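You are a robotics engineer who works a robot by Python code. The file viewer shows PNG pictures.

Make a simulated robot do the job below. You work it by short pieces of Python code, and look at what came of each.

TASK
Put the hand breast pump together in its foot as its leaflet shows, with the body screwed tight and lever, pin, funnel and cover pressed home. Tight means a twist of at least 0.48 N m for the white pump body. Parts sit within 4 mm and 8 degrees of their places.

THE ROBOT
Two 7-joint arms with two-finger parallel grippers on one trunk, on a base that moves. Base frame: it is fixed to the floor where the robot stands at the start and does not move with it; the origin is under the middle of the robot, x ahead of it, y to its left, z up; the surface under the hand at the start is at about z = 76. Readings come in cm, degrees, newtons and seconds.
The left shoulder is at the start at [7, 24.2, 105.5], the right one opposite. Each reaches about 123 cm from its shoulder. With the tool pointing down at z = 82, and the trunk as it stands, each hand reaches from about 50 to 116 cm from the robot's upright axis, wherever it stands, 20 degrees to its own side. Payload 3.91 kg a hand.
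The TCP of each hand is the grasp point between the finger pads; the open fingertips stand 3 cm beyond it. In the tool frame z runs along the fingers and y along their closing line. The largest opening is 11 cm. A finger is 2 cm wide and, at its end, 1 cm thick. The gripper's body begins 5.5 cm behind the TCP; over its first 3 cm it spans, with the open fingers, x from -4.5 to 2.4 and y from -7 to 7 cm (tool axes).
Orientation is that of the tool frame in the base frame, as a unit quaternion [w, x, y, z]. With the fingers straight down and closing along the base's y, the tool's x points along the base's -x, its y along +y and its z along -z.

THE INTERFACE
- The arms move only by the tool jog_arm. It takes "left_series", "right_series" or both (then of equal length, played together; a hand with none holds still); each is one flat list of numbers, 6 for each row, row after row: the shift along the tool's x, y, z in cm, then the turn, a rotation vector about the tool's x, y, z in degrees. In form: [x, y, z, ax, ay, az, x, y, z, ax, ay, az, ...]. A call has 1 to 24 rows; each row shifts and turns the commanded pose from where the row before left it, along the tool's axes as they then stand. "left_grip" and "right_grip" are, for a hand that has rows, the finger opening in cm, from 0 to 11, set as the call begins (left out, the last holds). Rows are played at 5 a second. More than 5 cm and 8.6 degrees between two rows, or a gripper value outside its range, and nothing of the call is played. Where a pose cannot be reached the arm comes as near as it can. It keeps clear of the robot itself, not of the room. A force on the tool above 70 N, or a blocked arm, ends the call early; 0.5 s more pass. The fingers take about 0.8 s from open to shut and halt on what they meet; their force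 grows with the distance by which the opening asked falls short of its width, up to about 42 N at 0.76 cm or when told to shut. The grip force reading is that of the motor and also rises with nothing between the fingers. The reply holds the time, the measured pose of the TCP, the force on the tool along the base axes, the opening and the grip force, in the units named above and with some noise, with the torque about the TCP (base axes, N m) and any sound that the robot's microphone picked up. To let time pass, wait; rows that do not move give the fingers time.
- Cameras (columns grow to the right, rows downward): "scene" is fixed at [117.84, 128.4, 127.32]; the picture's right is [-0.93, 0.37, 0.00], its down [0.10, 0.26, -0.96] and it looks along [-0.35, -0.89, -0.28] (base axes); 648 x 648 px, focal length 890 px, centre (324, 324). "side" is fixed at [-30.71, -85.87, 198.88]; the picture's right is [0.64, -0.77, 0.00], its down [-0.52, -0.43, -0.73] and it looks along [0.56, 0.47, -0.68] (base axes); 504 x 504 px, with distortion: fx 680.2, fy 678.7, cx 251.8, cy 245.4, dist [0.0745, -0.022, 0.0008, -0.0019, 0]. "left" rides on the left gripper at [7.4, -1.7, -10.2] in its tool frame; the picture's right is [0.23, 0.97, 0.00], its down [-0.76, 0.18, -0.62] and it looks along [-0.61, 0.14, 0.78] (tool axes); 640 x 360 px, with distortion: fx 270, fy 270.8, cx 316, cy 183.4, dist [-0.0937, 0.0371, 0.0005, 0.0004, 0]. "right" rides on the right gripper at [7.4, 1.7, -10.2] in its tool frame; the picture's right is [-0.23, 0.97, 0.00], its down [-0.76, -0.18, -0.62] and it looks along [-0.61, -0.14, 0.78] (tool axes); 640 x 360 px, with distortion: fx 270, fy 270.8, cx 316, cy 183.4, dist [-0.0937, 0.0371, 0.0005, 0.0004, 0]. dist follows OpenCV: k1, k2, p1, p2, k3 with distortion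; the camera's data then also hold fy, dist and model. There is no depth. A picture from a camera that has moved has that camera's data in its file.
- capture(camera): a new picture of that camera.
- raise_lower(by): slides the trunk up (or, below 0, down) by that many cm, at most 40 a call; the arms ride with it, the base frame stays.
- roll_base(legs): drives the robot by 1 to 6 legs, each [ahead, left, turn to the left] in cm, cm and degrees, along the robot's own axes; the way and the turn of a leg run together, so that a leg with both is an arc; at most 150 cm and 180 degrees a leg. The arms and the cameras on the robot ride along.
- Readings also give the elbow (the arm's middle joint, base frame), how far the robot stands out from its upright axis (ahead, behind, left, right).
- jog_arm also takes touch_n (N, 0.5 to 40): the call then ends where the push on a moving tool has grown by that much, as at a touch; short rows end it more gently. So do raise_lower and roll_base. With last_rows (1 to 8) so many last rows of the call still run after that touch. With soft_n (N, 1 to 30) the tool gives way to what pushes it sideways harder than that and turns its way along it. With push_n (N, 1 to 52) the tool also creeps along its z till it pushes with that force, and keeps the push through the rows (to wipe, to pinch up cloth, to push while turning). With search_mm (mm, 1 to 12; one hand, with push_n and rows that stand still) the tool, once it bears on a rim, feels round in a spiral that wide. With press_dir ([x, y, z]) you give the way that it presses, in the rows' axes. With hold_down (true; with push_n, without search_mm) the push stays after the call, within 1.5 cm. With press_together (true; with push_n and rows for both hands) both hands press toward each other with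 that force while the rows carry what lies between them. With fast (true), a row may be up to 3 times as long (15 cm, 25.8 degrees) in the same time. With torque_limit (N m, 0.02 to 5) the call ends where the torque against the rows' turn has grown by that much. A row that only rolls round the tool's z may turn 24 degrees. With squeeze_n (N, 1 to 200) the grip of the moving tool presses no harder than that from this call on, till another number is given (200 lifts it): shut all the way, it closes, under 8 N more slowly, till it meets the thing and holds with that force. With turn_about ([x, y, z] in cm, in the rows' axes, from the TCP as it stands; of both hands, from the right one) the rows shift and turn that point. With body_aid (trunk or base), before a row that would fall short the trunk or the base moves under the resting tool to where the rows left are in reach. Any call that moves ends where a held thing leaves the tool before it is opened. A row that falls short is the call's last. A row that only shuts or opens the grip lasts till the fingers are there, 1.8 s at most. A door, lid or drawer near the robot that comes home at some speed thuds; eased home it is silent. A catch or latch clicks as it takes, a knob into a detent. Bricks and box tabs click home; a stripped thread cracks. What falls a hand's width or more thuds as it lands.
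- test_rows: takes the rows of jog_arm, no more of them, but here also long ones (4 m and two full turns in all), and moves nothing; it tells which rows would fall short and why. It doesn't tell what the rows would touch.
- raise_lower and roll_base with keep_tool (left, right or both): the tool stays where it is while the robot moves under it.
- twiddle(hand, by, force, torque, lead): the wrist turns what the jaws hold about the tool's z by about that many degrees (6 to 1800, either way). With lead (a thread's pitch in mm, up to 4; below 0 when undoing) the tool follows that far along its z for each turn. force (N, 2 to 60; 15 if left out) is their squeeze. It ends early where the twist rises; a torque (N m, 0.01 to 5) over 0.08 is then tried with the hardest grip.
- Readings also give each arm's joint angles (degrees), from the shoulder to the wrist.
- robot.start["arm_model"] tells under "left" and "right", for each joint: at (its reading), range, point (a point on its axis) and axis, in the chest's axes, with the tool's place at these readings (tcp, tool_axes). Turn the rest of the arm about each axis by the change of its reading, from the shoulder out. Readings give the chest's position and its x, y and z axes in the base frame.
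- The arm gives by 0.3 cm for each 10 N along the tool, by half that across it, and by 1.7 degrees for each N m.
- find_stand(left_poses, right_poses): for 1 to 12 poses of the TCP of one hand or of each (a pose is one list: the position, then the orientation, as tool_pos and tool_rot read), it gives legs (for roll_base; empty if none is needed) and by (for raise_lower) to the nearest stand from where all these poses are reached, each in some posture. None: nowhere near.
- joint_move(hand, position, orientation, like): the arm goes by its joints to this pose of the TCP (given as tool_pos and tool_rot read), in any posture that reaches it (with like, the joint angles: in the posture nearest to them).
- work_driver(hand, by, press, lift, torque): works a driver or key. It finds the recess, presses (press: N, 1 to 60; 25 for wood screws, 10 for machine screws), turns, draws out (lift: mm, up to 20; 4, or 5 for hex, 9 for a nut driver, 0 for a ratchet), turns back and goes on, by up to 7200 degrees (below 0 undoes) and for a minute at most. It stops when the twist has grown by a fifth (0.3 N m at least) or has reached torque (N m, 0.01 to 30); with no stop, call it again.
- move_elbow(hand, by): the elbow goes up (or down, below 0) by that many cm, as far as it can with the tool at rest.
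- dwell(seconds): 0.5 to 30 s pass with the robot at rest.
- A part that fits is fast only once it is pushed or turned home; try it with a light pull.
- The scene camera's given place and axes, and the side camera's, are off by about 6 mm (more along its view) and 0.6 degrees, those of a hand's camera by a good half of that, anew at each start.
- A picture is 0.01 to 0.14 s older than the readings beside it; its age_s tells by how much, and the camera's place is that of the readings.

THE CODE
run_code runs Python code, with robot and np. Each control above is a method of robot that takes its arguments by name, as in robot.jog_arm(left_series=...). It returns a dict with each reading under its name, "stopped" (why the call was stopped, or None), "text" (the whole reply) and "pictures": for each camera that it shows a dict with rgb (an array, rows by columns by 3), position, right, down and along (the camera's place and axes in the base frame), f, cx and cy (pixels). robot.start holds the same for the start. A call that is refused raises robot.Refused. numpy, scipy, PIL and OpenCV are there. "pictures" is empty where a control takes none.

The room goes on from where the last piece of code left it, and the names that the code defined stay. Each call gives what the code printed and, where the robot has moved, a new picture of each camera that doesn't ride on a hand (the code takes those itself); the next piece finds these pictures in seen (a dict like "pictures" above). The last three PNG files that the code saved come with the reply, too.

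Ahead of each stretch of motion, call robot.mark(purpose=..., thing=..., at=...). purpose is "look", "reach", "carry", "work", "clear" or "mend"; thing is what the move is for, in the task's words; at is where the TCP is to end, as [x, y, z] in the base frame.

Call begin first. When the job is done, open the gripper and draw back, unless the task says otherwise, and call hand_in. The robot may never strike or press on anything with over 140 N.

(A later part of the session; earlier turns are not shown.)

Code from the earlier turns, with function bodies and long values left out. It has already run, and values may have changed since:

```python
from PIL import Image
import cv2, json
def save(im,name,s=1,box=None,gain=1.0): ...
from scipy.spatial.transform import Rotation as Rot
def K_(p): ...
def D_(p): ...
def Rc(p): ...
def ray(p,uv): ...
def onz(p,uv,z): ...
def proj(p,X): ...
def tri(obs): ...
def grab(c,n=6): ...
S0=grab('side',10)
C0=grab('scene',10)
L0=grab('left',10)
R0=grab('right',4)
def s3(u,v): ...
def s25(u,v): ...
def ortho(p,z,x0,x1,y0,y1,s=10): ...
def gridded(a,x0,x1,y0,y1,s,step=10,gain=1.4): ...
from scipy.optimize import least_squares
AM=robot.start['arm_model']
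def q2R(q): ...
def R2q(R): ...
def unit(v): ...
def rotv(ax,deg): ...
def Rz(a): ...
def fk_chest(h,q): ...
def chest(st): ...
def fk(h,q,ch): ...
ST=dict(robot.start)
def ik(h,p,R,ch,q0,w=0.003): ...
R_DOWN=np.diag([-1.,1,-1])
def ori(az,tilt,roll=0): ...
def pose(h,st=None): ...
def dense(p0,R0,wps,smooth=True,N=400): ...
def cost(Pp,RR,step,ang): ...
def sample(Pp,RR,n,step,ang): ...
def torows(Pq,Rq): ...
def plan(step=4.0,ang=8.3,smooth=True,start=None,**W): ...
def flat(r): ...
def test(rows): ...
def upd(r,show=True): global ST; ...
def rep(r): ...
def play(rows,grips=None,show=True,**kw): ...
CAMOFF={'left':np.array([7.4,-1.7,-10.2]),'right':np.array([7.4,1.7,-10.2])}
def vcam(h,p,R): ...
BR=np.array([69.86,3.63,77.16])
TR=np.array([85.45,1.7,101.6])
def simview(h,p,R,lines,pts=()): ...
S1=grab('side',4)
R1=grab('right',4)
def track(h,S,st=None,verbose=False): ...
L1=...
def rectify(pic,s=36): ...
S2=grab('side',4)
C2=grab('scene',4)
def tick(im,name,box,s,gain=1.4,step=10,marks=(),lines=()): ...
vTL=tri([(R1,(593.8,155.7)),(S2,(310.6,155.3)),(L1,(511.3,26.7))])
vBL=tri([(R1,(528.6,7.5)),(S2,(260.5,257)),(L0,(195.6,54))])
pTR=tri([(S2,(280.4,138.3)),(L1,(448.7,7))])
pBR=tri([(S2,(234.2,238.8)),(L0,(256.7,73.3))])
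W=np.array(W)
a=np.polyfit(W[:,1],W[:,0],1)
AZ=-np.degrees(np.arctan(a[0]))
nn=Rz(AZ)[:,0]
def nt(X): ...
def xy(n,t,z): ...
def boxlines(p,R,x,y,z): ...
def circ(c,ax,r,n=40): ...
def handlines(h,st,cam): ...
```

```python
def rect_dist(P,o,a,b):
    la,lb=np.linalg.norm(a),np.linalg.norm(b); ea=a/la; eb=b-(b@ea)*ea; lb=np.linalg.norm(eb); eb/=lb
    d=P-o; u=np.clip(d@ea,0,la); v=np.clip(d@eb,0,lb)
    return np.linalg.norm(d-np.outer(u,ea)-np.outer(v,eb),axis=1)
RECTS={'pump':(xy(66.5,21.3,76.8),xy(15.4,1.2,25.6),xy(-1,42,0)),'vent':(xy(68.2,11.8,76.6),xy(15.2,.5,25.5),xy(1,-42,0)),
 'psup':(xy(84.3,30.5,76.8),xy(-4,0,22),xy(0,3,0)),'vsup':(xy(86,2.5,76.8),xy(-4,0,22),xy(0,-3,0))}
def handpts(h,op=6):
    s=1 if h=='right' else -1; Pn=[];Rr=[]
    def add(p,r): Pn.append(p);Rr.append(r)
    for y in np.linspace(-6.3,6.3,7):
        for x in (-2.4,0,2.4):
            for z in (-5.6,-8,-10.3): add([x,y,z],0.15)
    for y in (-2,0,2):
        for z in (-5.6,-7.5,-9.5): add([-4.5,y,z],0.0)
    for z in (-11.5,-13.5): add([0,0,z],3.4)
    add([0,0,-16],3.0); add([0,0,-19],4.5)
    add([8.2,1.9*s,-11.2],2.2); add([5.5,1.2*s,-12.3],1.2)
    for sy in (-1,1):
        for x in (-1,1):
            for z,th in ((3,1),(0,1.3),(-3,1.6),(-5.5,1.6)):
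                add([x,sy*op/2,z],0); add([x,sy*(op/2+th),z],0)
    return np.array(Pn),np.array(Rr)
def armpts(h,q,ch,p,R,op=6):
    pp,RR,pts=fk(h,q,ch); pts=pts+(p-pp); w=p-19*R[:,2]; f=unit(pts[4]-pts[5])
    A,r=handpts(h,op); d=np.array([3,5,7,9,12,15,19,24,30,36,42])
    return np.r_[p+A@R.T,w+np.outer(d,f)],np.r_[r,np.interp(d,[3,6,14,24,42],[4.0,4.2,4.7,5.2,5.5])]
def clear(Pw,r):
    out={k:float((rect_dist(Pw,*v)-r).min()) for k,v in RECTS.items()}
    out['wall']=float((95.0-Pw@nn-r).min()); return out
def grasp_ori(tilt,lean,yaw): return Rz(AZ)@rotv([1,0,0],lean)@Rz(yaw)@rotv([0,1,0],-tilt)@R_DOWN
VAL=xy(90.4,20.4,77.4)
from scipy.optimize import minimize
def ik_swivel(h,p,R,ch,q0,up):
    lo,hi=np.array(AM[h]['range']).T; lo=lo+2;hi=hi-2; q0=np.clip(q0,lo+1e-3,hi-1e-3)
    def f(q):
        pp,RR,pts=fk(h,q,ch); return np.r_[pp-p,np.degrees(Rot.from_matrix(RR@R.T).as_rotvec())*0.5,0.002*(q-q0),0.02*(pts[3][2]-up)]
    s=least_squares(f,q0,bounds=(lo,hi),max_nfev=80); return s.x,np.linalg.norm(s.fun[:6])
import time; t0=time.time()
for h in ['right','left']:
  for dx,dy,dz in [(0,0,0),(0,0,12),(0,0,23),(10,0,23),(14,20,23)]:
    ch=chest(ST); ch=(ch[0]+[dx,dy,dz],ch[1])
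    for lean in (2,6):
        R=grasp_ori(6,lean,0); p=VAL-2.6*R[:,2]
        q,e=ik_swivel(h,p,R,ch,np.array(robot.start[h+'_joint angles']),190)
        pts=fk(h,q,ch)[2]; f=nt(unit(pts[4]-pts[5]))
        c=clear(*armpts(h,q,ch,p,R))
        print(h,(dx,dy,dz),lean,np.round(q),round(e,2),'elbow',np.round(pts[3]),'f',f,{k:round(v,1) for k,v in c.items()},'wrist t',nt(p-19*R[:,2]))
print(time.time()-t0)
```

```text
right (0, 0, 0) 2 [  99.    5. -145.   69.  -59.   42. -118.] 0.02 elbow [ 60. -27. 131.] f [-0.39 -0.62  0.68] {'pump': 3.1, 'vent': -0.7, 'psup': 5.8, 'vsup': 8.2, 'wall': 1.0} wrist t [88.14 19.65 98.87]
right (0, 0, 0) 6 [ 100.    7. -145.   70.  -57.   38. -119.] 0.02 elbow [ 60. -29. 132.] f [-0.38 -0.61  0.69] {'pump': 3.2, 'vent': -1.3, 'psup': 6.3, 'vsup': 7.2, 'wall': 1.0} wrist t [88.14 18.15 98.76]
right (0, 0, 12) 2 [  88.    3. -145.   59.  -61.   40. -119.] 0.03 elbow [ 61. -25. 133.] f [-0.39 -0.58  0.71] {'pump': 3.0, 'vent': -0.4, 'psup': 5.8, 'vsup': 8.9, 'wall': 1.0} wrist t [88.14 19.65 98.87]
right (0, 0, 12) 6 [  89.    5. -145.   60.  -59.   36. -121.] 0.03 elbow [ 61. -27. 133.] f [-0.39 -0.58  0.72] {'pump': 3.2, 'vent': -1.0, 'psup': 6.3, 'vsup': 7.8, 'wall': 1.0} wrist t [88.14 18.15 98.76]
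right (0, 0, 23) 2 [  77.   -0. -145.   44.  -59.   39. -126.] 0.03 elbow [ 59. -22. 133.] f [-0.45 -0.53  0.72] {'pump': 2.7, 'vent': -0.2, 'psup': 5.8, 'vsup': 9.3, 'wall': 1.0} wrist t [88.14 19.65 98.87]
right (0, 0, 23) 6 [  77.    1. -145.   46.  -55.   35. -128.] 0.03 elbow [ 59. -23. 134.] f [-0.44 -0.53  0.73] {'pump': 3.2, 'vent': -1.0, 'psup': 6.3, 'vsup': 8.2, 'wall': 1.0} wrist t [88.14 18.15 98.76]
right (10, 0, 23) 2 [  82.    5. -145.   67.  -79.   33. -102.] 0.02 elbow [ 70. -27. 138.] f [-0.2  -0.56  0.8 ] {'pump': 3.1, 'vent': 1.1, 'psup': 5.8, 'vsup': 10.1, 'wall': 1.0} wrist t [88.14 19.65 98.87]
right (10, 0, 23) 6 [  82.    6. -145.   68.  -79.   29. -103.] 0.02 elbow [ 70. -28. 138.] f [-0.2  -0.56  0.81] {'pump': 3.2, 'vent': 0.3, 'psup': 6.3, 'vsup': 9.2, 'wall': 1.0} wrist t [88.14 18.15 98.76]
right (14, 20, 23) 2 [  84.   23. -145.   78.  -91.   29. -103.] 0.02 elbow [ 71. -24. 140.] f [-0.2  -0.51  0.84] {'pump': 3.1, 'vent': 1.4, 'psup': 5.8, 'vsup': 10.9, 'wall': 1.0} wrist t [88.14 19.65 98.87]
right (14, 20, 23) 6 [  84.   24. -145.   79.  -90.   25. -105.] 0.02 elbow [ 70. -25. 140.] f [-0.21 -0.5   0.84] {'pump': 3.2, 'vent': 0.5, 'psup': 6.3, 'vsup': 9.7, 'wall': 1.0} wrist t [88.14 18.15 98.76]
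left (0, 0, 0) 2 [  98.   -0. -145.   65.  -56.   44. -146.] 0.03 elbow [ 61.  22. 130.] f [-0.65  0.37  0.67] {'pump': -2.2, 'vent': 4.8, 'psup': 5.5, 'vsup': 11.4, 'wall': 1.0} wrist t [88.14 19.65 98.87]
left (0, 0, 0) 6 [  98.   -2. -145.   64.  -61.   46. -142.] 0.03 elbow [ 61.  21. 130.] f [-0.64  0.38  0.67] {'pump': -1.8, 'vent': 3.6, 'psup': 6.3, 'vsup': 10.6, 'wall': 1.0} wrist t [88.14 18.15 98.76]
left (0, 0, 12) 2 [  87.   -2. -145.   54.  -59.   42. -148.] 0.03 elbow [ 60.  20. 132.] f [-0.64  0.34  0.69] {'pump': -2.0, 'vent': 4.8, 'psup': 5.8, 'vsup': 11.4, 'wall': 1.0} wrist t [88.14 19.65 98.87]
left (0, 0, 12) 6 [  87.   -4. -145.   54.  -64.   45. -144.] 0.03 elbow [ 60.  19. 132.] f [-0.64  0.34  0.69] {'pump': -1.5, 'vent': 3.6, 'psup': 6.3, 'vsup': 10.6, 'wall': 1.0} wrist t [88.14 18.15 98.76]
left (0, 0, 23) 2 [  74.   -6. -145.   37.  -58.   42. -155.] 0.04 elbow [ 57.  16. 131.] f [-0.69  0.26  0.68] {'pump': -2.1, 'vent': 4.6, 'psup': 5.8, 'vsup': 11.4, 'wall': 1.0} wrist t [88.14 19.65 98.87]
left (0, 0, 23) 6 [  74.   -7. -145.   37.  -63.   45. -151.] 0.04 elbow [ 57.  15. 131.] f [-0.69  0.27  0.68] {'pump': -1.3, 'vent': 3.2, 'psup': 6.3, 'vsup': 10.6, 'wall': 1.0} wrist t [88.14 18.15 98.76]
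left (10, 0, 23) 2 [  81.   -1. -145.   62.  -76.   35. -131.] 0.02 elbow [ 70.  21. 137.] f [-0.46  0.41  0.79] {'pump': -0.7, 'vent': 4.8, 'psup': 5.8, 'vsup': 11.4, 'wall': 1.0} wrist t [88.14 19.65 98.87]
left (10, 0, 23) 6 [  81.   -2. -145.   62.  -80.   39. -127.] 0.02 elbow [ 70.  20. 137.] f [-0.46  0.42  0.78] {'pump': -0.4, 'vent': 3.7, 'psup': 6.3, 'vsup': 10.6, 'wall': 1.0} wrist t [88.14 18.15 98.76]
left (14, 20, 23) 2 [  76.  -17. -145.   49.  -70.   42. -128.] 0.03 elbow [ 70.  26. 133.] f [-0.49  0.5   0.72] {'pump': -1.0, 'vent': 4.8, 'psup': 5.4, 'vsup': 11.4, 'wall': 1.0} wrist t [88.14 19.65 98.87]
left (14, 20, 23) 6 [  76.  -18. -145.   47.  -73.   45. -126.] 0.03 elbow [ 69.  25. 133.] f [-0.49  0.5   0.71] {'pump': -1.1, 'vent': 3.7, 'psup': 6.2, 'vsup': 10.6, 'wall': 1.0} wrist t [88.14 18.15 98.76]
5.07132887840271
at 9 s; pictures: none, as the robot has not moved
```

```python
h='right'
for dx,dy,dz in [(0,0,0),(0,0,15),(0,0,23),(6,0,15),(10,0,15)]:
    ch=chest(ST); ch=(ch[0]+[dx,dy,dz],ch[1]); q=np.array([90,5,-145,60,-60,40,-118.])
    for tilt,lean,dn in [(6,-2,0),(6,-5,0),(6,-8,0),(3,-5,-.4),(3,-8,-.4),(4,-11,-.3)]:
        R=grasp_ori(tilt,lean,0); p=VAL-2.6*R[:,2]+dn*nn
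        q,e=ik_swivel(h,p,R,ch,q,190)
        c=clear(*armpts(h,q,ch,p,R))
        print((dx,dy,dz),(tilt,lean,dn),np.round(q),{k:round(v,1) for k,v in c.items()},nt(p-19*R[:,2]))
```

```text
(0, 0, 0) (6, -2, 0) [  99.    4. -145.   67.  -60.   46. -117.] {'pump': 2.0, 'vent': 0.1, 'psup': 5.4, 'vsup': 9.1, 'wall': 1.0} [88.14 21.15 98.87]
(0, 0, 0) (6, -5, 0) [  99.    3. -145.   66.  -61.   49. -116.] {'pump': 1.3, 'vent': 0.8, 'psup': 5.0, 'vsup': 9.7, 'wall': 1.0} [88.14 22.27 98.8 ]
(0, 0, 0) (6, -8, 0) [  98.    2. -145.   65.  -62.   52. -115.] {'pump': 0.7, 'vent': 1.2, 'psup': 4.3, 'vsup': 10.4, 'wall': 1.0} [88.14 23.39 98.67]
(0, 0, 0) (3, -5, -0.4) [  98.    3. -145.   65.  -57.   51. -119.] {'pump': 1.8, 'vent': 0.8, 'psup': 4.9, 'vsup': 9.8, 'wall': 0.9} [88.87 22.28 98.89]
(0, 0, 0) (3, -8, -0.4) [  98.    2. -145.   63.  -58.   54. -119.] {'pump': 1.2, 'vent': 1.3, 'psup': 4.2, 'vsup': 10.4, 'wall': 0.9} [88.87 23.4  98.76]
(0, 0, 0) (4, -11, -0.3) [  97.    1. -145.   62.  -60.   56. -117.] {'pump': 0.3, 'vent': 1.8, 'psup': 3.6, 'vsup': 10.9, 'wall': 1.0} [88.59 24.51 98.55]
(0, 0, 15) (6, -2, 0) [  85.    1. -145.   54.  -63.   43. -119.] {'pump': 1.8, 'vent': 0.6, 'psup': 5.4, 'vsup': 9.9, 'wall': 1.0} [88.14 21.15 98.87]
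(0, 0, 15) (6, -5, 0) [  84.    0. -145.   52.  -64.   47. -119.] {'pump': 1.1, 'vent': 1.3, 'psup': 5.0, 'vsup': 10.5, 'wall': 1.0} [88.14 22.27 98.8 ]
(0, 0, 15) (6, -8, 0) [  84.   -1. -145.   50.  -65.   50. -118.] {'pump': 0.4, 'vent': 1.8, 'psup': 4.3, 'vsup': 11.2, 'wall': 1.0} [88.14 23.39 98.67]
(0, 0, 15) (3, -5, -0.4) [  84.   -0. -145.   50.  -60.   49. -122.] {'pump': 1.6, 'vent': 1.4, 'psup': 4.9, 'vsup': 10.6, 'wall': 0.9} [88.87 22.28 98.89]
(0, 0, 15) (3, -8, -0.4) [  83.   -1. -145.   49.  -61.   52. -122.] {'pump': 0.8, 'vent': 1.8, 'psup': 4.2, 'vsup': 11.2, 'wall': 0.9} [88.87 23.4  98.76]
(0, 0, 15) (4, -11, -0.3) [  83.   -2. -145.   47.  -64.   54. -120.] {'pump': -0.0, 'vent': 2.4, 'psup': 3.6, 'vsup': 11.8, 'wall': 1.0} [88.59 24.51 98.55]
(0, 0, 23) (6, -2, 0) [  76.   -2. -145.   41.  -61.   43. -125.] {'pump': 1.5, 'vent': 0.7, 'psup': 5.4, 'vsup': 10.3, 'wall': 1.0} [88.14 21.15 98.87]
(0, 0, 23) (6, -5, 0) [  75.   -3. -145.   39.  -63.   46. -124.] {'pump': 0.7, 'vent': 1.5, 'psup': 5.0, 'vsup': 10.9, 'wall': 1.0} [88.14 22.27 98.8 ]
(0, 0, 23) (6, -8, 0) [  74.   -4. -145.   37.  -64.   50. -124.] {'pump': -0.1, 'vent': 2.1, 'psup': 4.3, 'vsup': 11.5, 'wall': 1.0} [88.14 23.39 98.67]
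(0, 0, 23) (3, -5, -0.4) [  75.   -3. -145.   37.  -58.   49. -128.] {'pump': 1.2, 'vent': 1.6, 'psup': 4.9, 'vsup': 10.9, 'wall': 0.9} [88.87 22.28 98.89]
(0, 0, 23) (3, -8, -0.4) [  74.   -4. -145.   35.  -60.   52. -127.] {'pump': 0.3, 'vent': 2.1, 'psup': 4.2, 'vsup': 11.5, 'wall': 0.9} [88.87 23.4  98.76]
(0, 0, 23) (4, -11, -0.3) [  73.   -6. -145.   33.  -63.   55. -126.] {'pump': -0.6, 'vent': 2.7, 'psup': 3.6, 'vsup': 12.2, 'wall': 1.0} [88.59 24.51 98.55]
(6, 0, 15) (6, -2, 0) [  88.    4. -145.   67.  -72.   40. -107.] {'pump': 2.4, 'vent': 1.2, 'psup': 5.4, 'vsup': 10.5, 'wall': 1.0} [88.14 21.15 98.87]
(6, 0, 15) (6, -5, 0) [  88.    3. -145.   65.  -73.   43. -107.] {'pump': 1.7, 'vent': 1.9, 'psup': 5.0, 'vsup': 11.2, 'wall': 1.0} [88.14 22.27 98.8 ]
(6, 0, 15) (6, -8, 0) [  87.    2. -145.   64.  -73.   46. -107.] {'pump': 1.1, 'vent': 2.4, 'psup': 4.3, 'vsup': 11.8, 'wall': 1.0} [88.14 23.39 98.67]
(6, 0, 15) (3, -5, -0.4) [  88.    3. -145.   64.  -68.   44. -111.] {'pump': 2.2, 'vent': 2.2, 'psup': 4.9, 'vsup': 11.2, 'wall': 0.9} [88.87 22.28 98.89]
(6, 0, 15) (3, -8, -0.4) [  87.    2. -145.   63.  -68.   48. -111.] {'pump': 1.7, 'vent': 2.6, 'psup': 4.2, 'vsup': 11.8, 'wall': 0.9} [88.87 23.4  98.76]
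(6, 0, 15) (4, -11, -0.3) [  87.    1. -145.   62.  -70.   50. -109.] {'pump': 1.0, 'vent': 3.0, 'psup': 3.6, 'vsup': 12.4, 'wall': 1.0} [88.59 24.51 98.55]
(10, 0, 15) (6, -2, 0) [  90.    5. -145.   74.  -79.   39.  -99.] {'pump': 2.6, 'vent': 1.7, 'psup': 5.4, 'vsup': 10.9, 'wall': 1.0} [88.14 21.15 98.87]
(10, 0, 15) (6, -5, 0) [  90.    4. -145.   73.  -78.   42. -100.] {'pump': 2.1, 'vent': 2.3, 'psup': 5.0, 'vsup': 11.6, 'wall': 1.0} [88.14 22.27 98.8 ]
(10, 0, 15) (6, -8, 0) [  89.    3. -145.   71.  -78.   45. -100.] {'pump': 1.5, 'vent': 3.0, 'psup': 4.3, 'vsup': 12.2, 'wall': 1.0} [88.14 23.39 98.67]
(10, 0, 15) (3, -5, -0.4) [  89.    4. -145.   72.  -73.   43. -104.] {'pump': 2.6, 'vent': 2.6, 'psup': 4.9, 'vsup': 11.8, 'wall': 0.9} [88.87 22.28 98.89]
(10, 0, 15) (3, -8, -0.4) [  89.    3. -145.   70.  -73.   46. -104.] {'pump': 2.1, 'vent': 3.2, 'psup': 4.2, 'vsup': 12.4, 'wall': 0.9} [88.87 23.4  98.76]
(10, 0, 15) (4, -11, -0.3) [  89.    2. -145.   70.  -75.   49. -103.] {'pump': 1.6, 'vent': 3.5, 'psup': 3.6, 'vsup': 12.9, 'wall': 1.0} [88.59 24.51 98.55]
at 9 s; pictures: none, as the robot has not moved
```

```python
for nm,pic,h,st in [('L0',L0,'left',robot.start),('L1',L1,'left',ST),('R0',R0,'right',robot.start),('R1',R1,'right',ST)]:
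    p,R=pose(h,st); print(nm,R.T@(pic['position']-p),np.round((R.T@Rc(pic)).T.ravel(),4).tolist())
def fingerlines(pic,h,st,op=11):
    p,R=pose(h,st); L=[]
    for s in (-1,1): L+=boxlines(p,R,(-1,1),(s*op/2,s*(op/2+1)),(-3,3))
    return [proj(pic,np.linspace(l[0],l[1],8)) for l in L]
a=tick(None if 0 else L1,None,(140,80,260,200),6,1.6,lines=fingerlines(L1,'left',ST)); b=tick(L1,None,(380,120,500,240),6,1.6,lines=fingerlines(L1,'left',ST))
save(np.hstack([a,b]),'a.png')
a=tick(R1,None,(140,120,260,240),6,2,lines=fingerlines(R1,'right',ST)); b=tick(R1,None,(390,80,510,200),6,2,lines=fingerlines(R1,'right',ST))
save(np.hstack([a,b]),'b.png')
```

```text
L0 [ 7.49 -1.58 -9.88] [0.2289, 0.9734, 0.0001, -0.7603, 0.1789, -0.6244, -0.6079, 0.1428, 0.7811]
L1 [  7.3   -1.8  -10.27] [0.227, 0.9739, 0.0012, -0.7616, 0.1782, -0.6231, -0.6071, 0.1405, 0.7821]
R0 [  7.43   1.8  -10.28] [-0.2263, 0.974, 0.001, -0.7611, -0.1762, -0.6242, -0.6078, -0.142, 0.7813]
R1 [  7.58   1.68 -10.21] [-0.2281, 0.9736, 0.0009, -0.7616, -0.1779, -0.6232, -0.6066, -0.1428, 0.7821]
at 9 s; pictures: a.png, b.png
```

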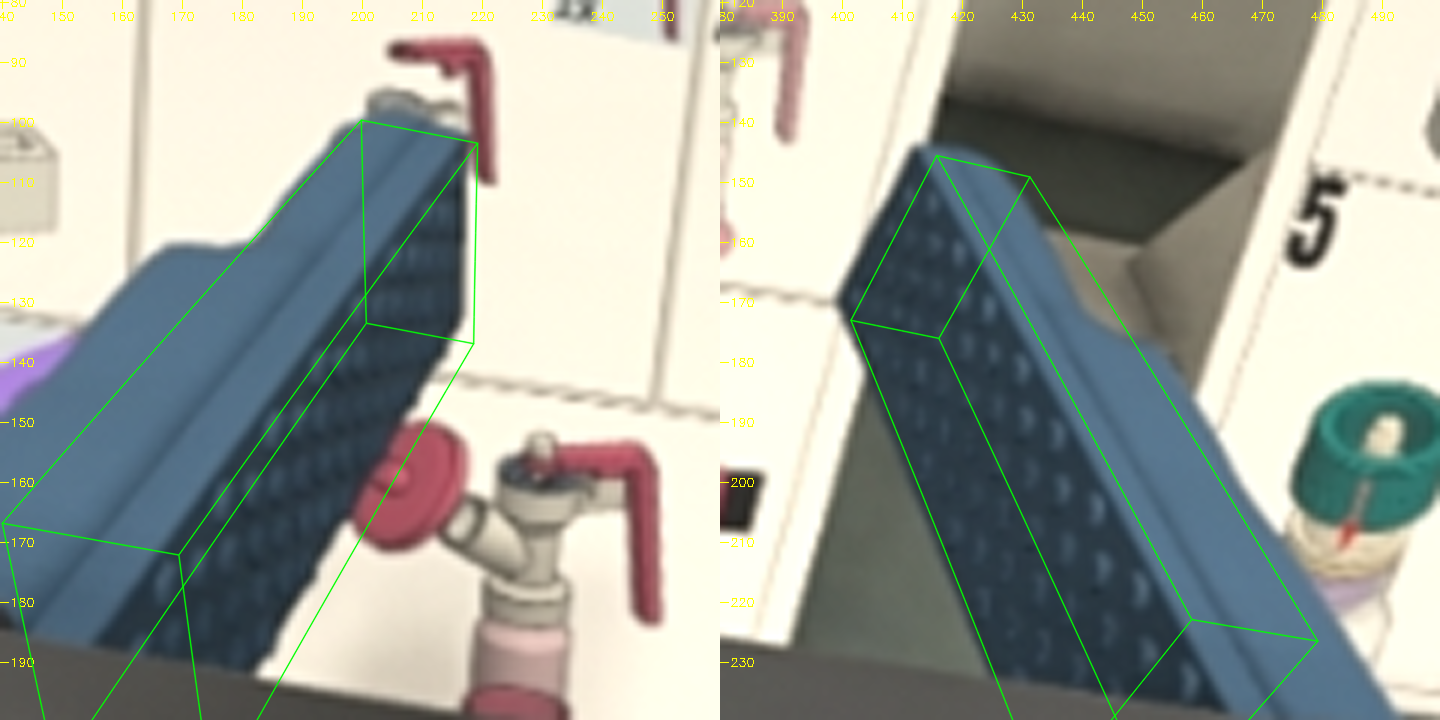

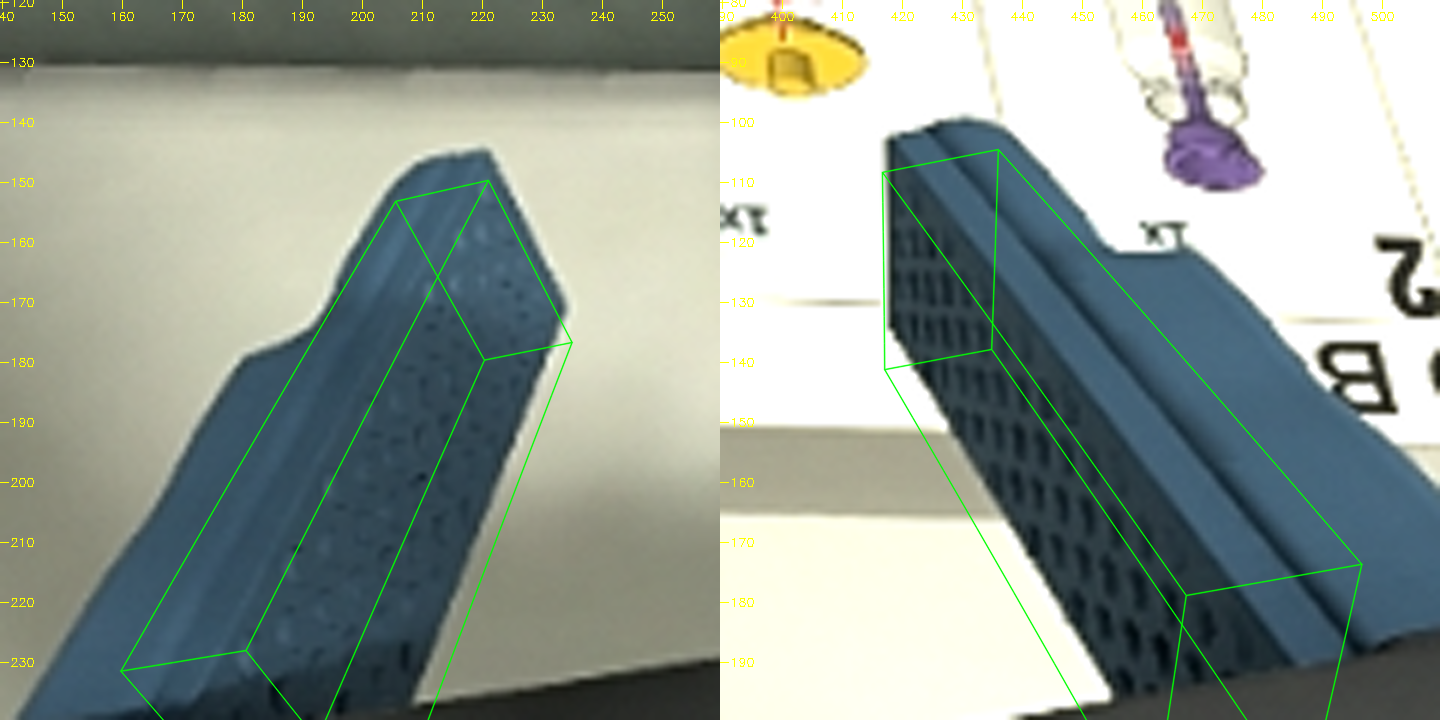

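```python
PICS={}
def keep(name,pic,camname,st):
    d=dict(pic); d['cam']=camname; d['given']={k:np.array(pic[k],float) for k in ('position','right','down','along')}
    if camname in('left','right'): d['tool']=pose(camname,st); d['op']=st[camname+'_opening']
    PICS[name]=d; return d
keep('L0',L0,'left',robot.start);keep('R0',R0,'right',robot.start);keep('L1',L1,'left',ST);keep('R1',R1,'right',ST)
for n_,p_,c_ in [('S0',S0,'side'),('S1',S1,'side'),('S2',S2,'side'),('C0',C0,'scene'),('C2',C2,'scene')]: keep(n_,p_,c_,ST)
robot.mark(purpose='reach',thing='yellow valve (trunk up to reach over the leaflets)',at=[64.3,-44.7,121.6])
r=upd(robot.raise_lower(by=15,keep_tool='both')); print(r['text'])
BOT=np.array([54.1,11.9,81.3]); RB=ori(-45,80,180)
pre=BOT-9*unit(RB[:,2]*[1,1,0])+[0,0,4]
RV=grasp_ori(3,-5,0)
rows,S=plan(left=[([53,21,92],ori(-35,80,180)),(pre,RB)],right=[(xy(84,15.5,112),RV)])
print(test(rows)); print(track('left',S)[-1],track('right',S)[-1])
```

```text
t 12.3 stopped: None
  left [62.87, 21.98, 97.6] [0.098, 0.746, -0.111, 0.65] F [-0.2, -0.4, -0.6] T [-0.02, -0.01, -0.01] open 11.0 0.0 q [-14.9, 18.5, -7.3, 124.8, -163.4, 23.9, 0.0]
  right [64.25, -44.63, 121.61] [-0.001, 0.0, 1.0, 0.001] F [-0.3, -0.9, 0.6] T [-0.02, 0.02, 0.02] open 11.01 0.0 q [56.6, 71.7, -50.2, 118.1, -95.5, 101.4, -137.7]
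t: 12.3
left_tool_pos: [62.87, 21.98, 97.6]
left_tool_rot: [0.098, 0.746, -0.111, 0.65]
left_wrist_force: [-0.2, -0.4, -0.6]
left_wrist_torque: [-0.02, -0.01, -0.01]
left_opening: 11.0
left_gripper_force: 0.0
left_joint angles: [-14.9, 18.5, -7.3, 124.8, -163.4, 23.9, 0.0]
left_elbow: [-2.83, 40.96, 89.78]
right_tool_pos: [64.25, -44.63, 121.61]
right_tool_rot: [-0.001, 0.0, 1.0, 0.001]
right_wrist_force: [-0.3, -0.9, 0.6]
right_wrist_torque: [-0.02, 0.02, 0.02]
right_opening: 11.01
right_gripper_force: 0.0
right_joint angles: [56.6, 71.7, -50.2, 118.1, -95.5, 101.4, -137.7]
right_elbow: [25.21, -74.45, 131.82]
trunk travel left (down, up): [-85.0, 9.0]
robot x, y, heading: [-0.01, 0.27, -0.3]
stands out: [70.3, 27.0, 48.8, 84.3]
chest position: [0.69, -0.26, 140.38]
chest axes: [[1.0, 0.0, -0.0051], [0.0, 1.0, 0.0024], [0.0051, -0.0024, 1.0]]
12 rows: every row is in reach
(array([ -16.11,   49.3 ,  -33.78,  119.04, -151.9 ,   -4.44,   -0.14]), np.float64(0.00019796702157255777), array([ -0.34,  63.87, 104.23])) (array([  66.2 ,   23.88,  -65.17,   86.55, -117.59,  106.09, -111.05]), np.float64(0.00011269787805373508), array([ 53.96, -43.1 , 121.55]))
at 12 s; pictures: scene, side
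```

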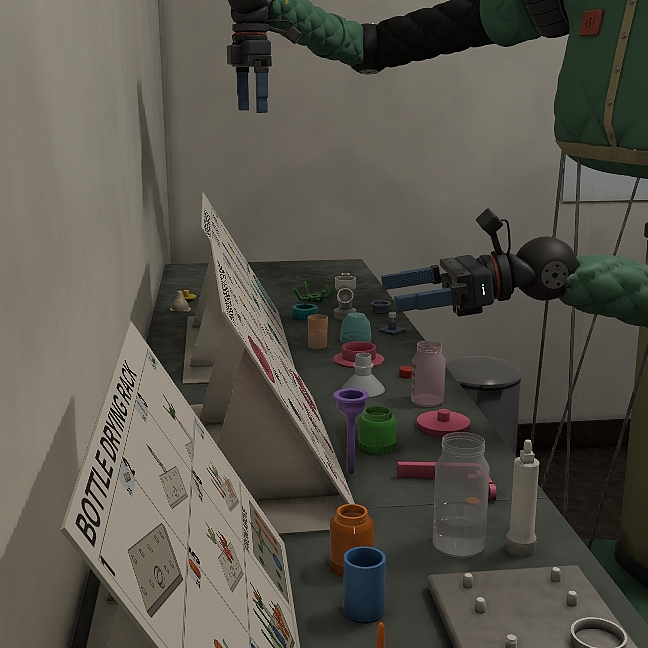

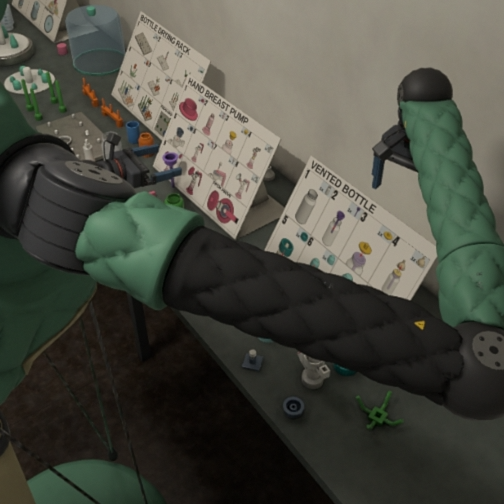

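```python
hz=unit(RB[:,2]*[1,1,0]); FOOT=np.array([55.6,-11.4,81.8])
rw,S_=plan(left=[([53,21,92],ori(-35,80,180)),(pre,RB),(BOT-1.2*hz,RB),(BOT-1.2*hz+[0,0,8],RB),(FOOT-1.2*hz+[0,0,7],RB),(FOOT-1.2*hz,RB)])
tx=test(rw);print(tx)
if 'every row' in tx:
    robot.mark(purpose='reach',thing='bottle (left hand) and yellow valve (right hand)',at=[float(x) for x in pre])
    play(rows,grips=dict(left=8,right=6.0)); print(ST['left_elbow'],ST['right_elbow'])
    L2=keep('L2',grab('left',4),'left',ST);R2=keep('R2',grab('right',4),'right',ST)
    save(L2,'l.png',3,(0,0,640,260),1.4);save(R2,'r.png',3,(0,0,640,260),1.5)
```

```text
16 rows: every row is in reach
t 15.9 stopped: None
  left [48.05, 18.43, 85.27] [0.245, 0.708, -0.291, 0.595] F [0.1, 0.2, -0.6] T [0.03, 0.01, 0.0] open 7.97 0.2 q [-15.4, 51.0, -35.6, 119.8, -130.0, -6.0, -21.8]
  right [85.03, -6.18, 112.01] [0.021, 0.129, 0.99, -0.049] F [0.1, 0.2, -0.7] T [0.0, 0.0, 0.0] open 6.0 0.0 q [72.6, 26.6, -74.3, 88.9, -110.6, 100.9, -106.8]
   left joints allow a turn about the tool's z of: [180.0, -220.0] | right joints allow a turn about the tool's z of: [290.0, -60.0]
[0.18, 65.1, 105.31] [55.22, -45.1, 126.75]
at 16 s; pictures: scene, side, l.png, r.png
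```

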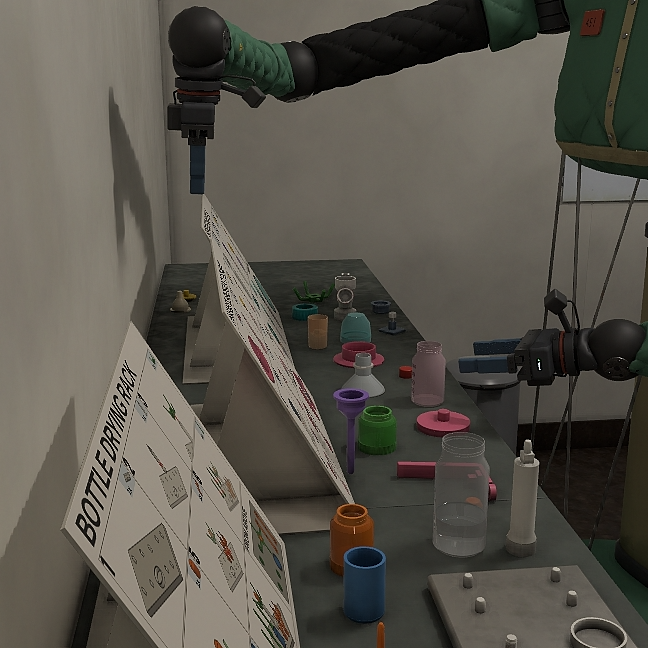

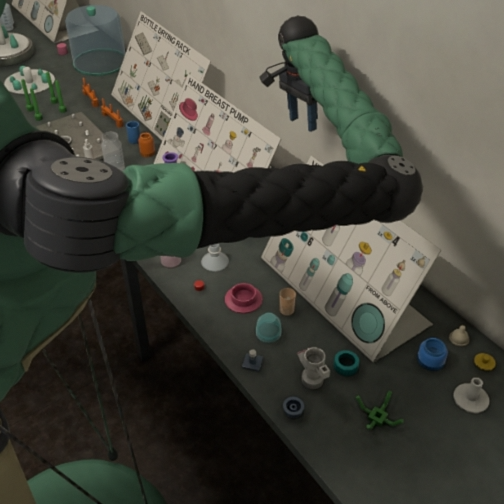

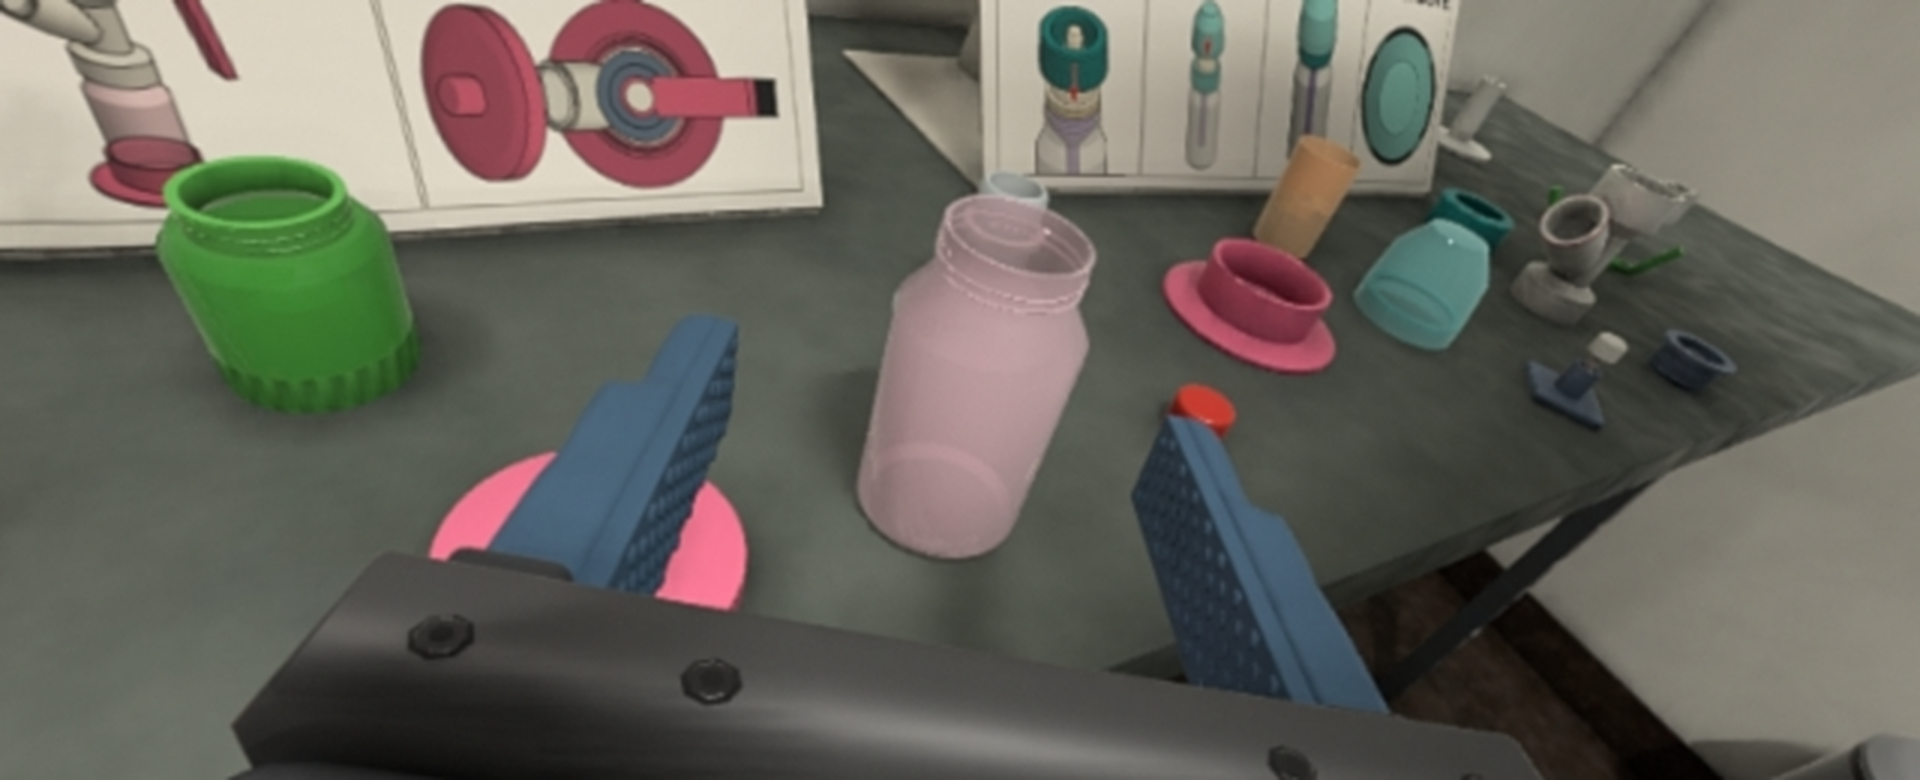

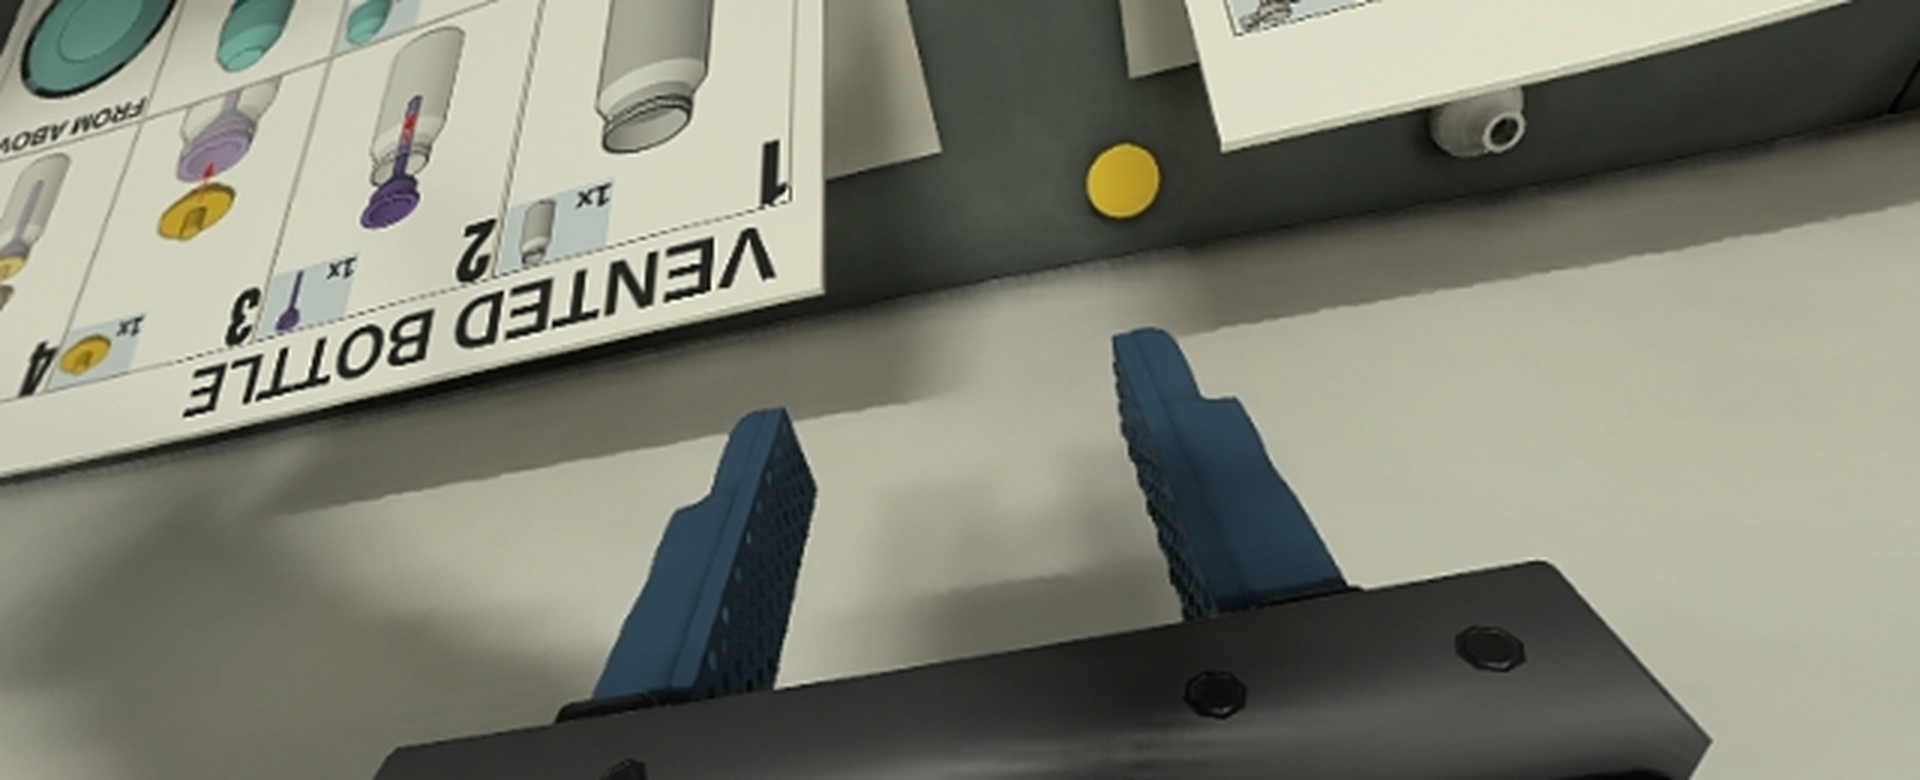

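```python
S3=keep('S3',grab('side',4),'side',ST);C3=keep('C3',grab('scene',4),'scene',ST)
NOMR={}
for h,s in (('left',1),('right',-1)):
    M=np.mean([PICS[k]['tool'][1].T@Rc(PICS[k]) for k in PICS if PICS[k]['cam']==h],0); U,_,Vt=np.linalg.svd(M); NOMR[h]=U@Vt
CAL={c:np.zeros(6) for c in ('left','right','scene','side')}
def cam(pic,cal=None):
    if isinstance(pic,str): pic=PICS[pic]
    c=pic['cam']; d=(cal or CAL)[c]; dR=Rot.from_rotvec(np.radians(d[3:])).as_matrix(); o=dict(pic)
    if c in('left','right'):
        p,R=pic['tool']; pos=p+R@(CAMOFF[c]+d[:3]); M=R@NOMR[c]@dR
    else:
        pos=pic['given']['position']+d[:3]; M=Rc(pic['given'])@dR
    o.update(position=pos,right=M[:,0],down=M[:,1],along=M[:,2]); return o
def gray(p): return np.asarray(p['rgb'],np.float32).mean(2)
PL={'pump':(xy(66.4,21.3,76.9),unit(xy(-1,42,0)),unit(xy(15.3,.6,25.4))),'vent':(xy(68.3,11.8,76.7),unit(xy(1,-42,0)),unit(xy(15.2,.4,25.4)))}
def planeX(pl,U,V): o,a,b=PL[pl]; return o+np.asarray(U)[...,None]*a+np.asarray(V)[...,None]*b
SC=10
def rect_pl(name,pl):
    U,V=np.meshgrid(np.arange(-2,44,1/SC),np.arange(-2,32,1/SC)); X=planeX(pl,U,V); c=cam(name)
    uv=proj(c,X.reshape(-1,3)).reshape(U.shape+(2,)).astype(np.float32)
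    Y=(X-c['position'])@Rc(c); uv[(Y[...,2]<1)|(np.hypot(Y[...,0],Y[...,1])>1.7*Y[...,2])]=-10
    return cv2.remap(gray(c),uv[...,0],uv[...,1],cv2.INTER_CUBIC)
def tracks_for(pl,names):
    T={n:cv2.GaussianBlur(rect_pl(n,pl),(0,0),1.5) for n in names}; out=[]; used=[]
    for ref in names:
        pts=cv2.goodFeaturesToTrack(T[ref],150,0.02,15,blockSize=9)
        for x,y in pts[:,0].astype(int):
            w=15;sr=12
            if not(35<x<425 and 32<y<305) or any(abs(x-a)+abs(y-b)<14 for a,b in used): continue
            tp=T[ref][y-w:y+w+1,x-w:x+w+1]
            if tp.min()<=1: continue
            ob={ref:(x,y)}
            for n in names:
                if n==ref: continue
                m=cv2.matchTemplate(T[n][y-w-sr:y+w+sr+1,x-w-sr:x+w+sr+1],tp,cv2.TM_CCOEFF_NORMED); j,i=np.unravel_index(m.argmax(),m.shape)
                if m[j,i]>0.92 and 0<i<2*sr and 0<j<2*sr:
                    H=np.array([[m[j,i-1]-2*m[j,i]+m[j,i+1],(m[j+1,i+1]+m[j-1,i-1]-m[j+1,i-1]-m[j-1,i+1])/4],[0,m[j-1,i]-2*m[j,i]+m[j+1,i]]]);H[1,0]=H[0,1]
                    if np.linalg.eigvalsh(H).max()>-0.008: continue
                    d=-np.linalg.solve(H,[(m[j,i+1]-m[j,i-1])/2,(m[j+1,i]-m[j-1,i])/2]); ob[n]=(x+i-sr+d[0],y+j-sr+d[1])
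            if len(ob)>=3 or (len(ob)==2 and len({n[0] for n in ob})+0>=1 and not all(n[0]=='S' for n in ob)):
                used.append((x,y)); out.append((planeX(pl,x/SC-2,y/SC-2),{n:proj(cam(n),planeX(pl,a/SC-2,b/SC-2))[0] for n,(a,b) in ob.items()},pl))
    return out,T
tp_,T1=tracks_for('pump',['L1','L0','L2','S2','R2','R1']); tv_,T2=tracks_for('vent',['R1','R0','R2','L1','L0','L2','S1'])
TRK=tp_+tv_
from collections import Counter
print(len(tp_),len(tv_),Counter(n for t in TRK for n in t[1]))
save(np.vstack([np.hstack([T1[n][::-1,::-1] for n in ['L1','L0','L2','S2']]),np.hstack([T2[n][::-1] for n in ['R1','R0','R2','L1']])]),'a.png',1)
```

```text
79 133 Counter({'L1': 178, 'R1': 111, 'S1': 83, 'L0': 77, 'S2': 73, 'R0': 69, 'R2': 60, 'L2': 46})
at 16 s; pictures: a.png
```

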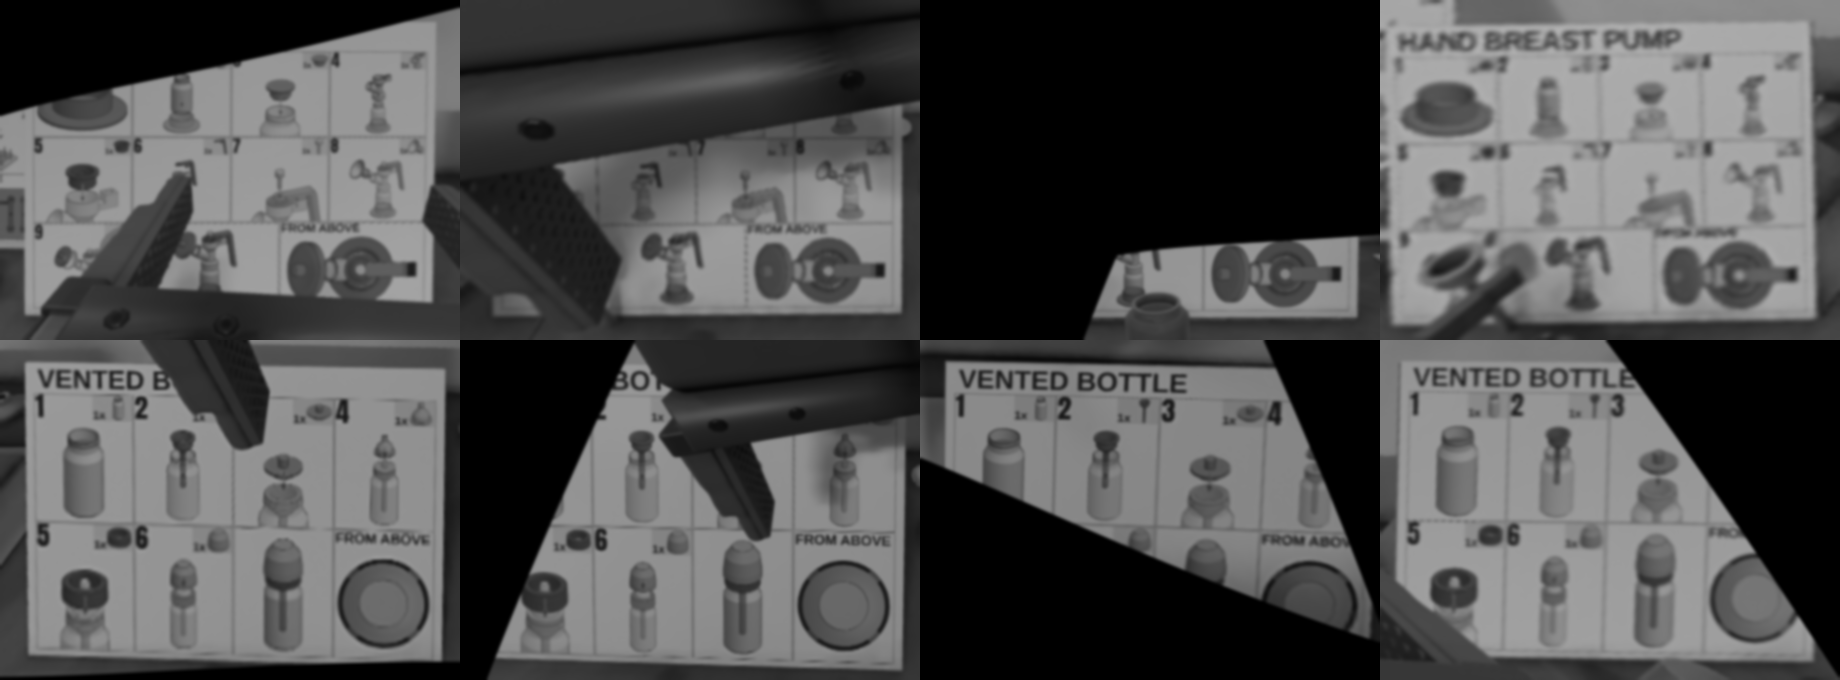

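```python
FING=[('left',11,(1,-1),(217.4,101.5)),('left',11,(-1,-1),(216.8,133.3)),('left',11,(1,1),(412.5,143.8)),('left',11,(-1,1),(399.3,170.3)),
      ('right',11,(1,-1),(220.7,144.3)),('right',11,(-1,-1),(234,170.5)),('right',11,(1,1),(417.5,102.5)),('right',11,(-1,1),(417.5,134)),
      ('left',7.97,(1,1),(389.7,138.5)),('left',7.97,(-1,1),(377,164.7)),('left',7.97,(1,-1),(245.8,107.5)),
      ('right',6.0,(1,-1),(260.7,135.5)),('right',6.0,(-1,-1),(272,162.7)),('right',6.0,(1,1),(370.7,111.7))]
def toolcam(h,cal=None): return cam(dict(L0,cam=h,tool=(np.zeros(3),np.eye(3))),cal)
def camd(name,cal,dp):
    pic=PICS[name]
    if dp is not None and 'tool' in pic:
        pic=dict(pic); p,R=pic['tool']; pic['tool']=(p+dp[:3],R@Rot.from_rotvec(np.radians(dp[3:])).as_matrix())
    return cam(pic,cal)
def undist(c,uv):
    n=cv2.undistortPointsIter(np.array(uv,float).reshape(-1,1,2),K_(c),D_(c),None,None,(3,100,1e-9))[:,0]; return np.c_[n,np.ones(len(n))]
FREE=[]   # hand-picked tracks: dict name->uv
def bundle(verbose=True):
    allt=[t[1] for t in TRK]+FREE; pls=[t[2] for t in TRK]+[None]*len(FREE)
    names=sorted({n for t in allt for n in t}); hn=[n for n in names if 'tool' in PICS[n]]; cs=['left','right','side','scene']
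    idx={n:np.array([i for i,t in enumerate(allt) if n in t]) for n in names}; uv={n:np.array([allt[i][n] for i in idx[n]]) for n in names}
    nr={n:undist(PICS[n],uv[n]) for n in names}
    def un(x): return {c:x[6*i:6*i+6] for i,c in enumerate(cs)},{n:x[27+6*i:33+6*i] for i,n in enumerate(hn)},x[24:27]
    def f(x,ret=False):
        cal,dps,fg=un(x); C={n:camd(n,cal,dps.get(n)) for n in names}; A=np.zeros((len(allt),3,3));b=np.zeros((len(allt),3))
        for n in names:
            d=nr[n]@Rc(C[n]).T; d/=np.linalg.norm(d,axis=1)[:,None]; w=(C[n]['f']/np.linalg.norm(X0[idx[n]]-C[n]['position'],axis=1))**2
            M=(np.eye(3)-d[:,:,None]*d[:,None,:])*w[:,None,None]; A[idx[n]]+=M; b[idx[n]]+=M@C[n]['position']
        X=np.linalg.solve(A+1e-3*np.eye(3),(b+1e-3*X0)[...,None])[...,0]; res={n:proj(C[n],X[idx[n]])-uv[n] for n in names}
        fr=np.array([proj(toolcam(h,cal),[s[0]*fg[0],s[1]*(op/2+fg[2]),fg[1]])[0]-u for h,op,s,u in FING])
        if ret: return X,res,fr
        r=[v.ravel()/0.5 for v in res.values()]+[fr.ravel()/0.5]
        r+=[cal[c]/np.array([.2]*3+[.25]*3)/(1 if c in('left','right') else 1.8) for c in cs]+[dps[n]/np.array([.04]*3+[.08]*3) for n in hn]+[(fg-[1,3,0])/[.05,.1,.03]]
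        return np.concatenate(r)
    X0=np.array([t[0] for t in TRK]+[tri([(cam(n),u) for n,u in t.items()])[0] for t in FREE])
    x=np.r_[np.concatenate([CAL[c] for c in cs]),1,3,0,np.zeros(6*len(hn))]
    s=least_squares(f,x,loss='soft_l1',f_scale=1.5,max_nfev=25); cal,dps,fg=un(s.x); X,res,fr=f(s.x,True)
    sd=np.sqrt(np.diag(np.linalg.inv(s.jac.T@s.jac)))
    if verbose:
        for i,c in enumerate(cs): print(c,cal[c],'+-',sd[6*i:6*i+6])
        print('finger',fg,np.abs(fr).max()); print({n:round(float(np.median(np.linalg.norm(v,axis=1))),2) for n,v in res.items()})
        for n in hn: print(n,dps[n])
    return cal,dps,X
cal,dps,Xb=bundle(); CAL.update(cal)
for pl in PL:
    Xp=Xb[[i for i,t in enumerate(TRK) if t[2]==pl]]; c0=np.median(Xp,0); 
    for _ in range(3):
        nrm=np.linalg.svd(Xp-Xp.mean(0))[2][2]; e=(Xp-Xp.mean(0))@nrm; Xp=Xp[np.abs(e)<2.5*e.std()]
    print(pl,nt(Xp.mean(0)),nt(nrm),e.std())
```

```text
left [-0.13 -0.12 -0.51  0.21  0.41  0.06] +- [0.05 0.03 0.08 0.08 0.07 0.07]
right [-0.07 -0.1  -0.4   0.1  -0.04  0.06] +- [0.05 0.03 0.08 0.1  0.07 0.06]
side [-0.12 -0.45  0.11 -0.05  0.17  0.41] +- [0.28 0.23 0.28 0.1  0.1  0.1 ]
scene [-0.  0.  0. -0.  0.  0.] +- [0.36 0.36 0.36 0.45 0.45 0.45]
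finger [0.96 2.89 0.07] 0.8361888117325407
{'L0': 0.11, 'L1': 0.07, 'L2': 0.18, 'R0': 0.07, 'R1': 0.06, 'R2': 0.05, 'S1': 0.06, 'S2': 0.05}
L0 [ 0.02 -0.02 -0.05 -0.01 -0.01  0.05]
L1 [-0.02 -0.09  0.02  0.02  0.02 -0.07]
L2 [-0.04  0.08  0.01 -0.05  0.03  0.01]
R0 [ 0.06  0.01  0.01  0.   -0.03  0.01]
R1 [-0.03  0.   -0.01 -0.    0.06  0.02]
R2 [ 0.02  0.01  0.   -0.03 -0.02  0.  ]
pump [73.05 34.22 87.6 ] [-0.86 -0.02  0.5 ] 0.02199819302404533
vent [76.55 -5.79 90.25] [ 0.87  0.   -0.5 ] 0.02150589422521023
at 16 s; pictures: none, as the robot has not moved
```

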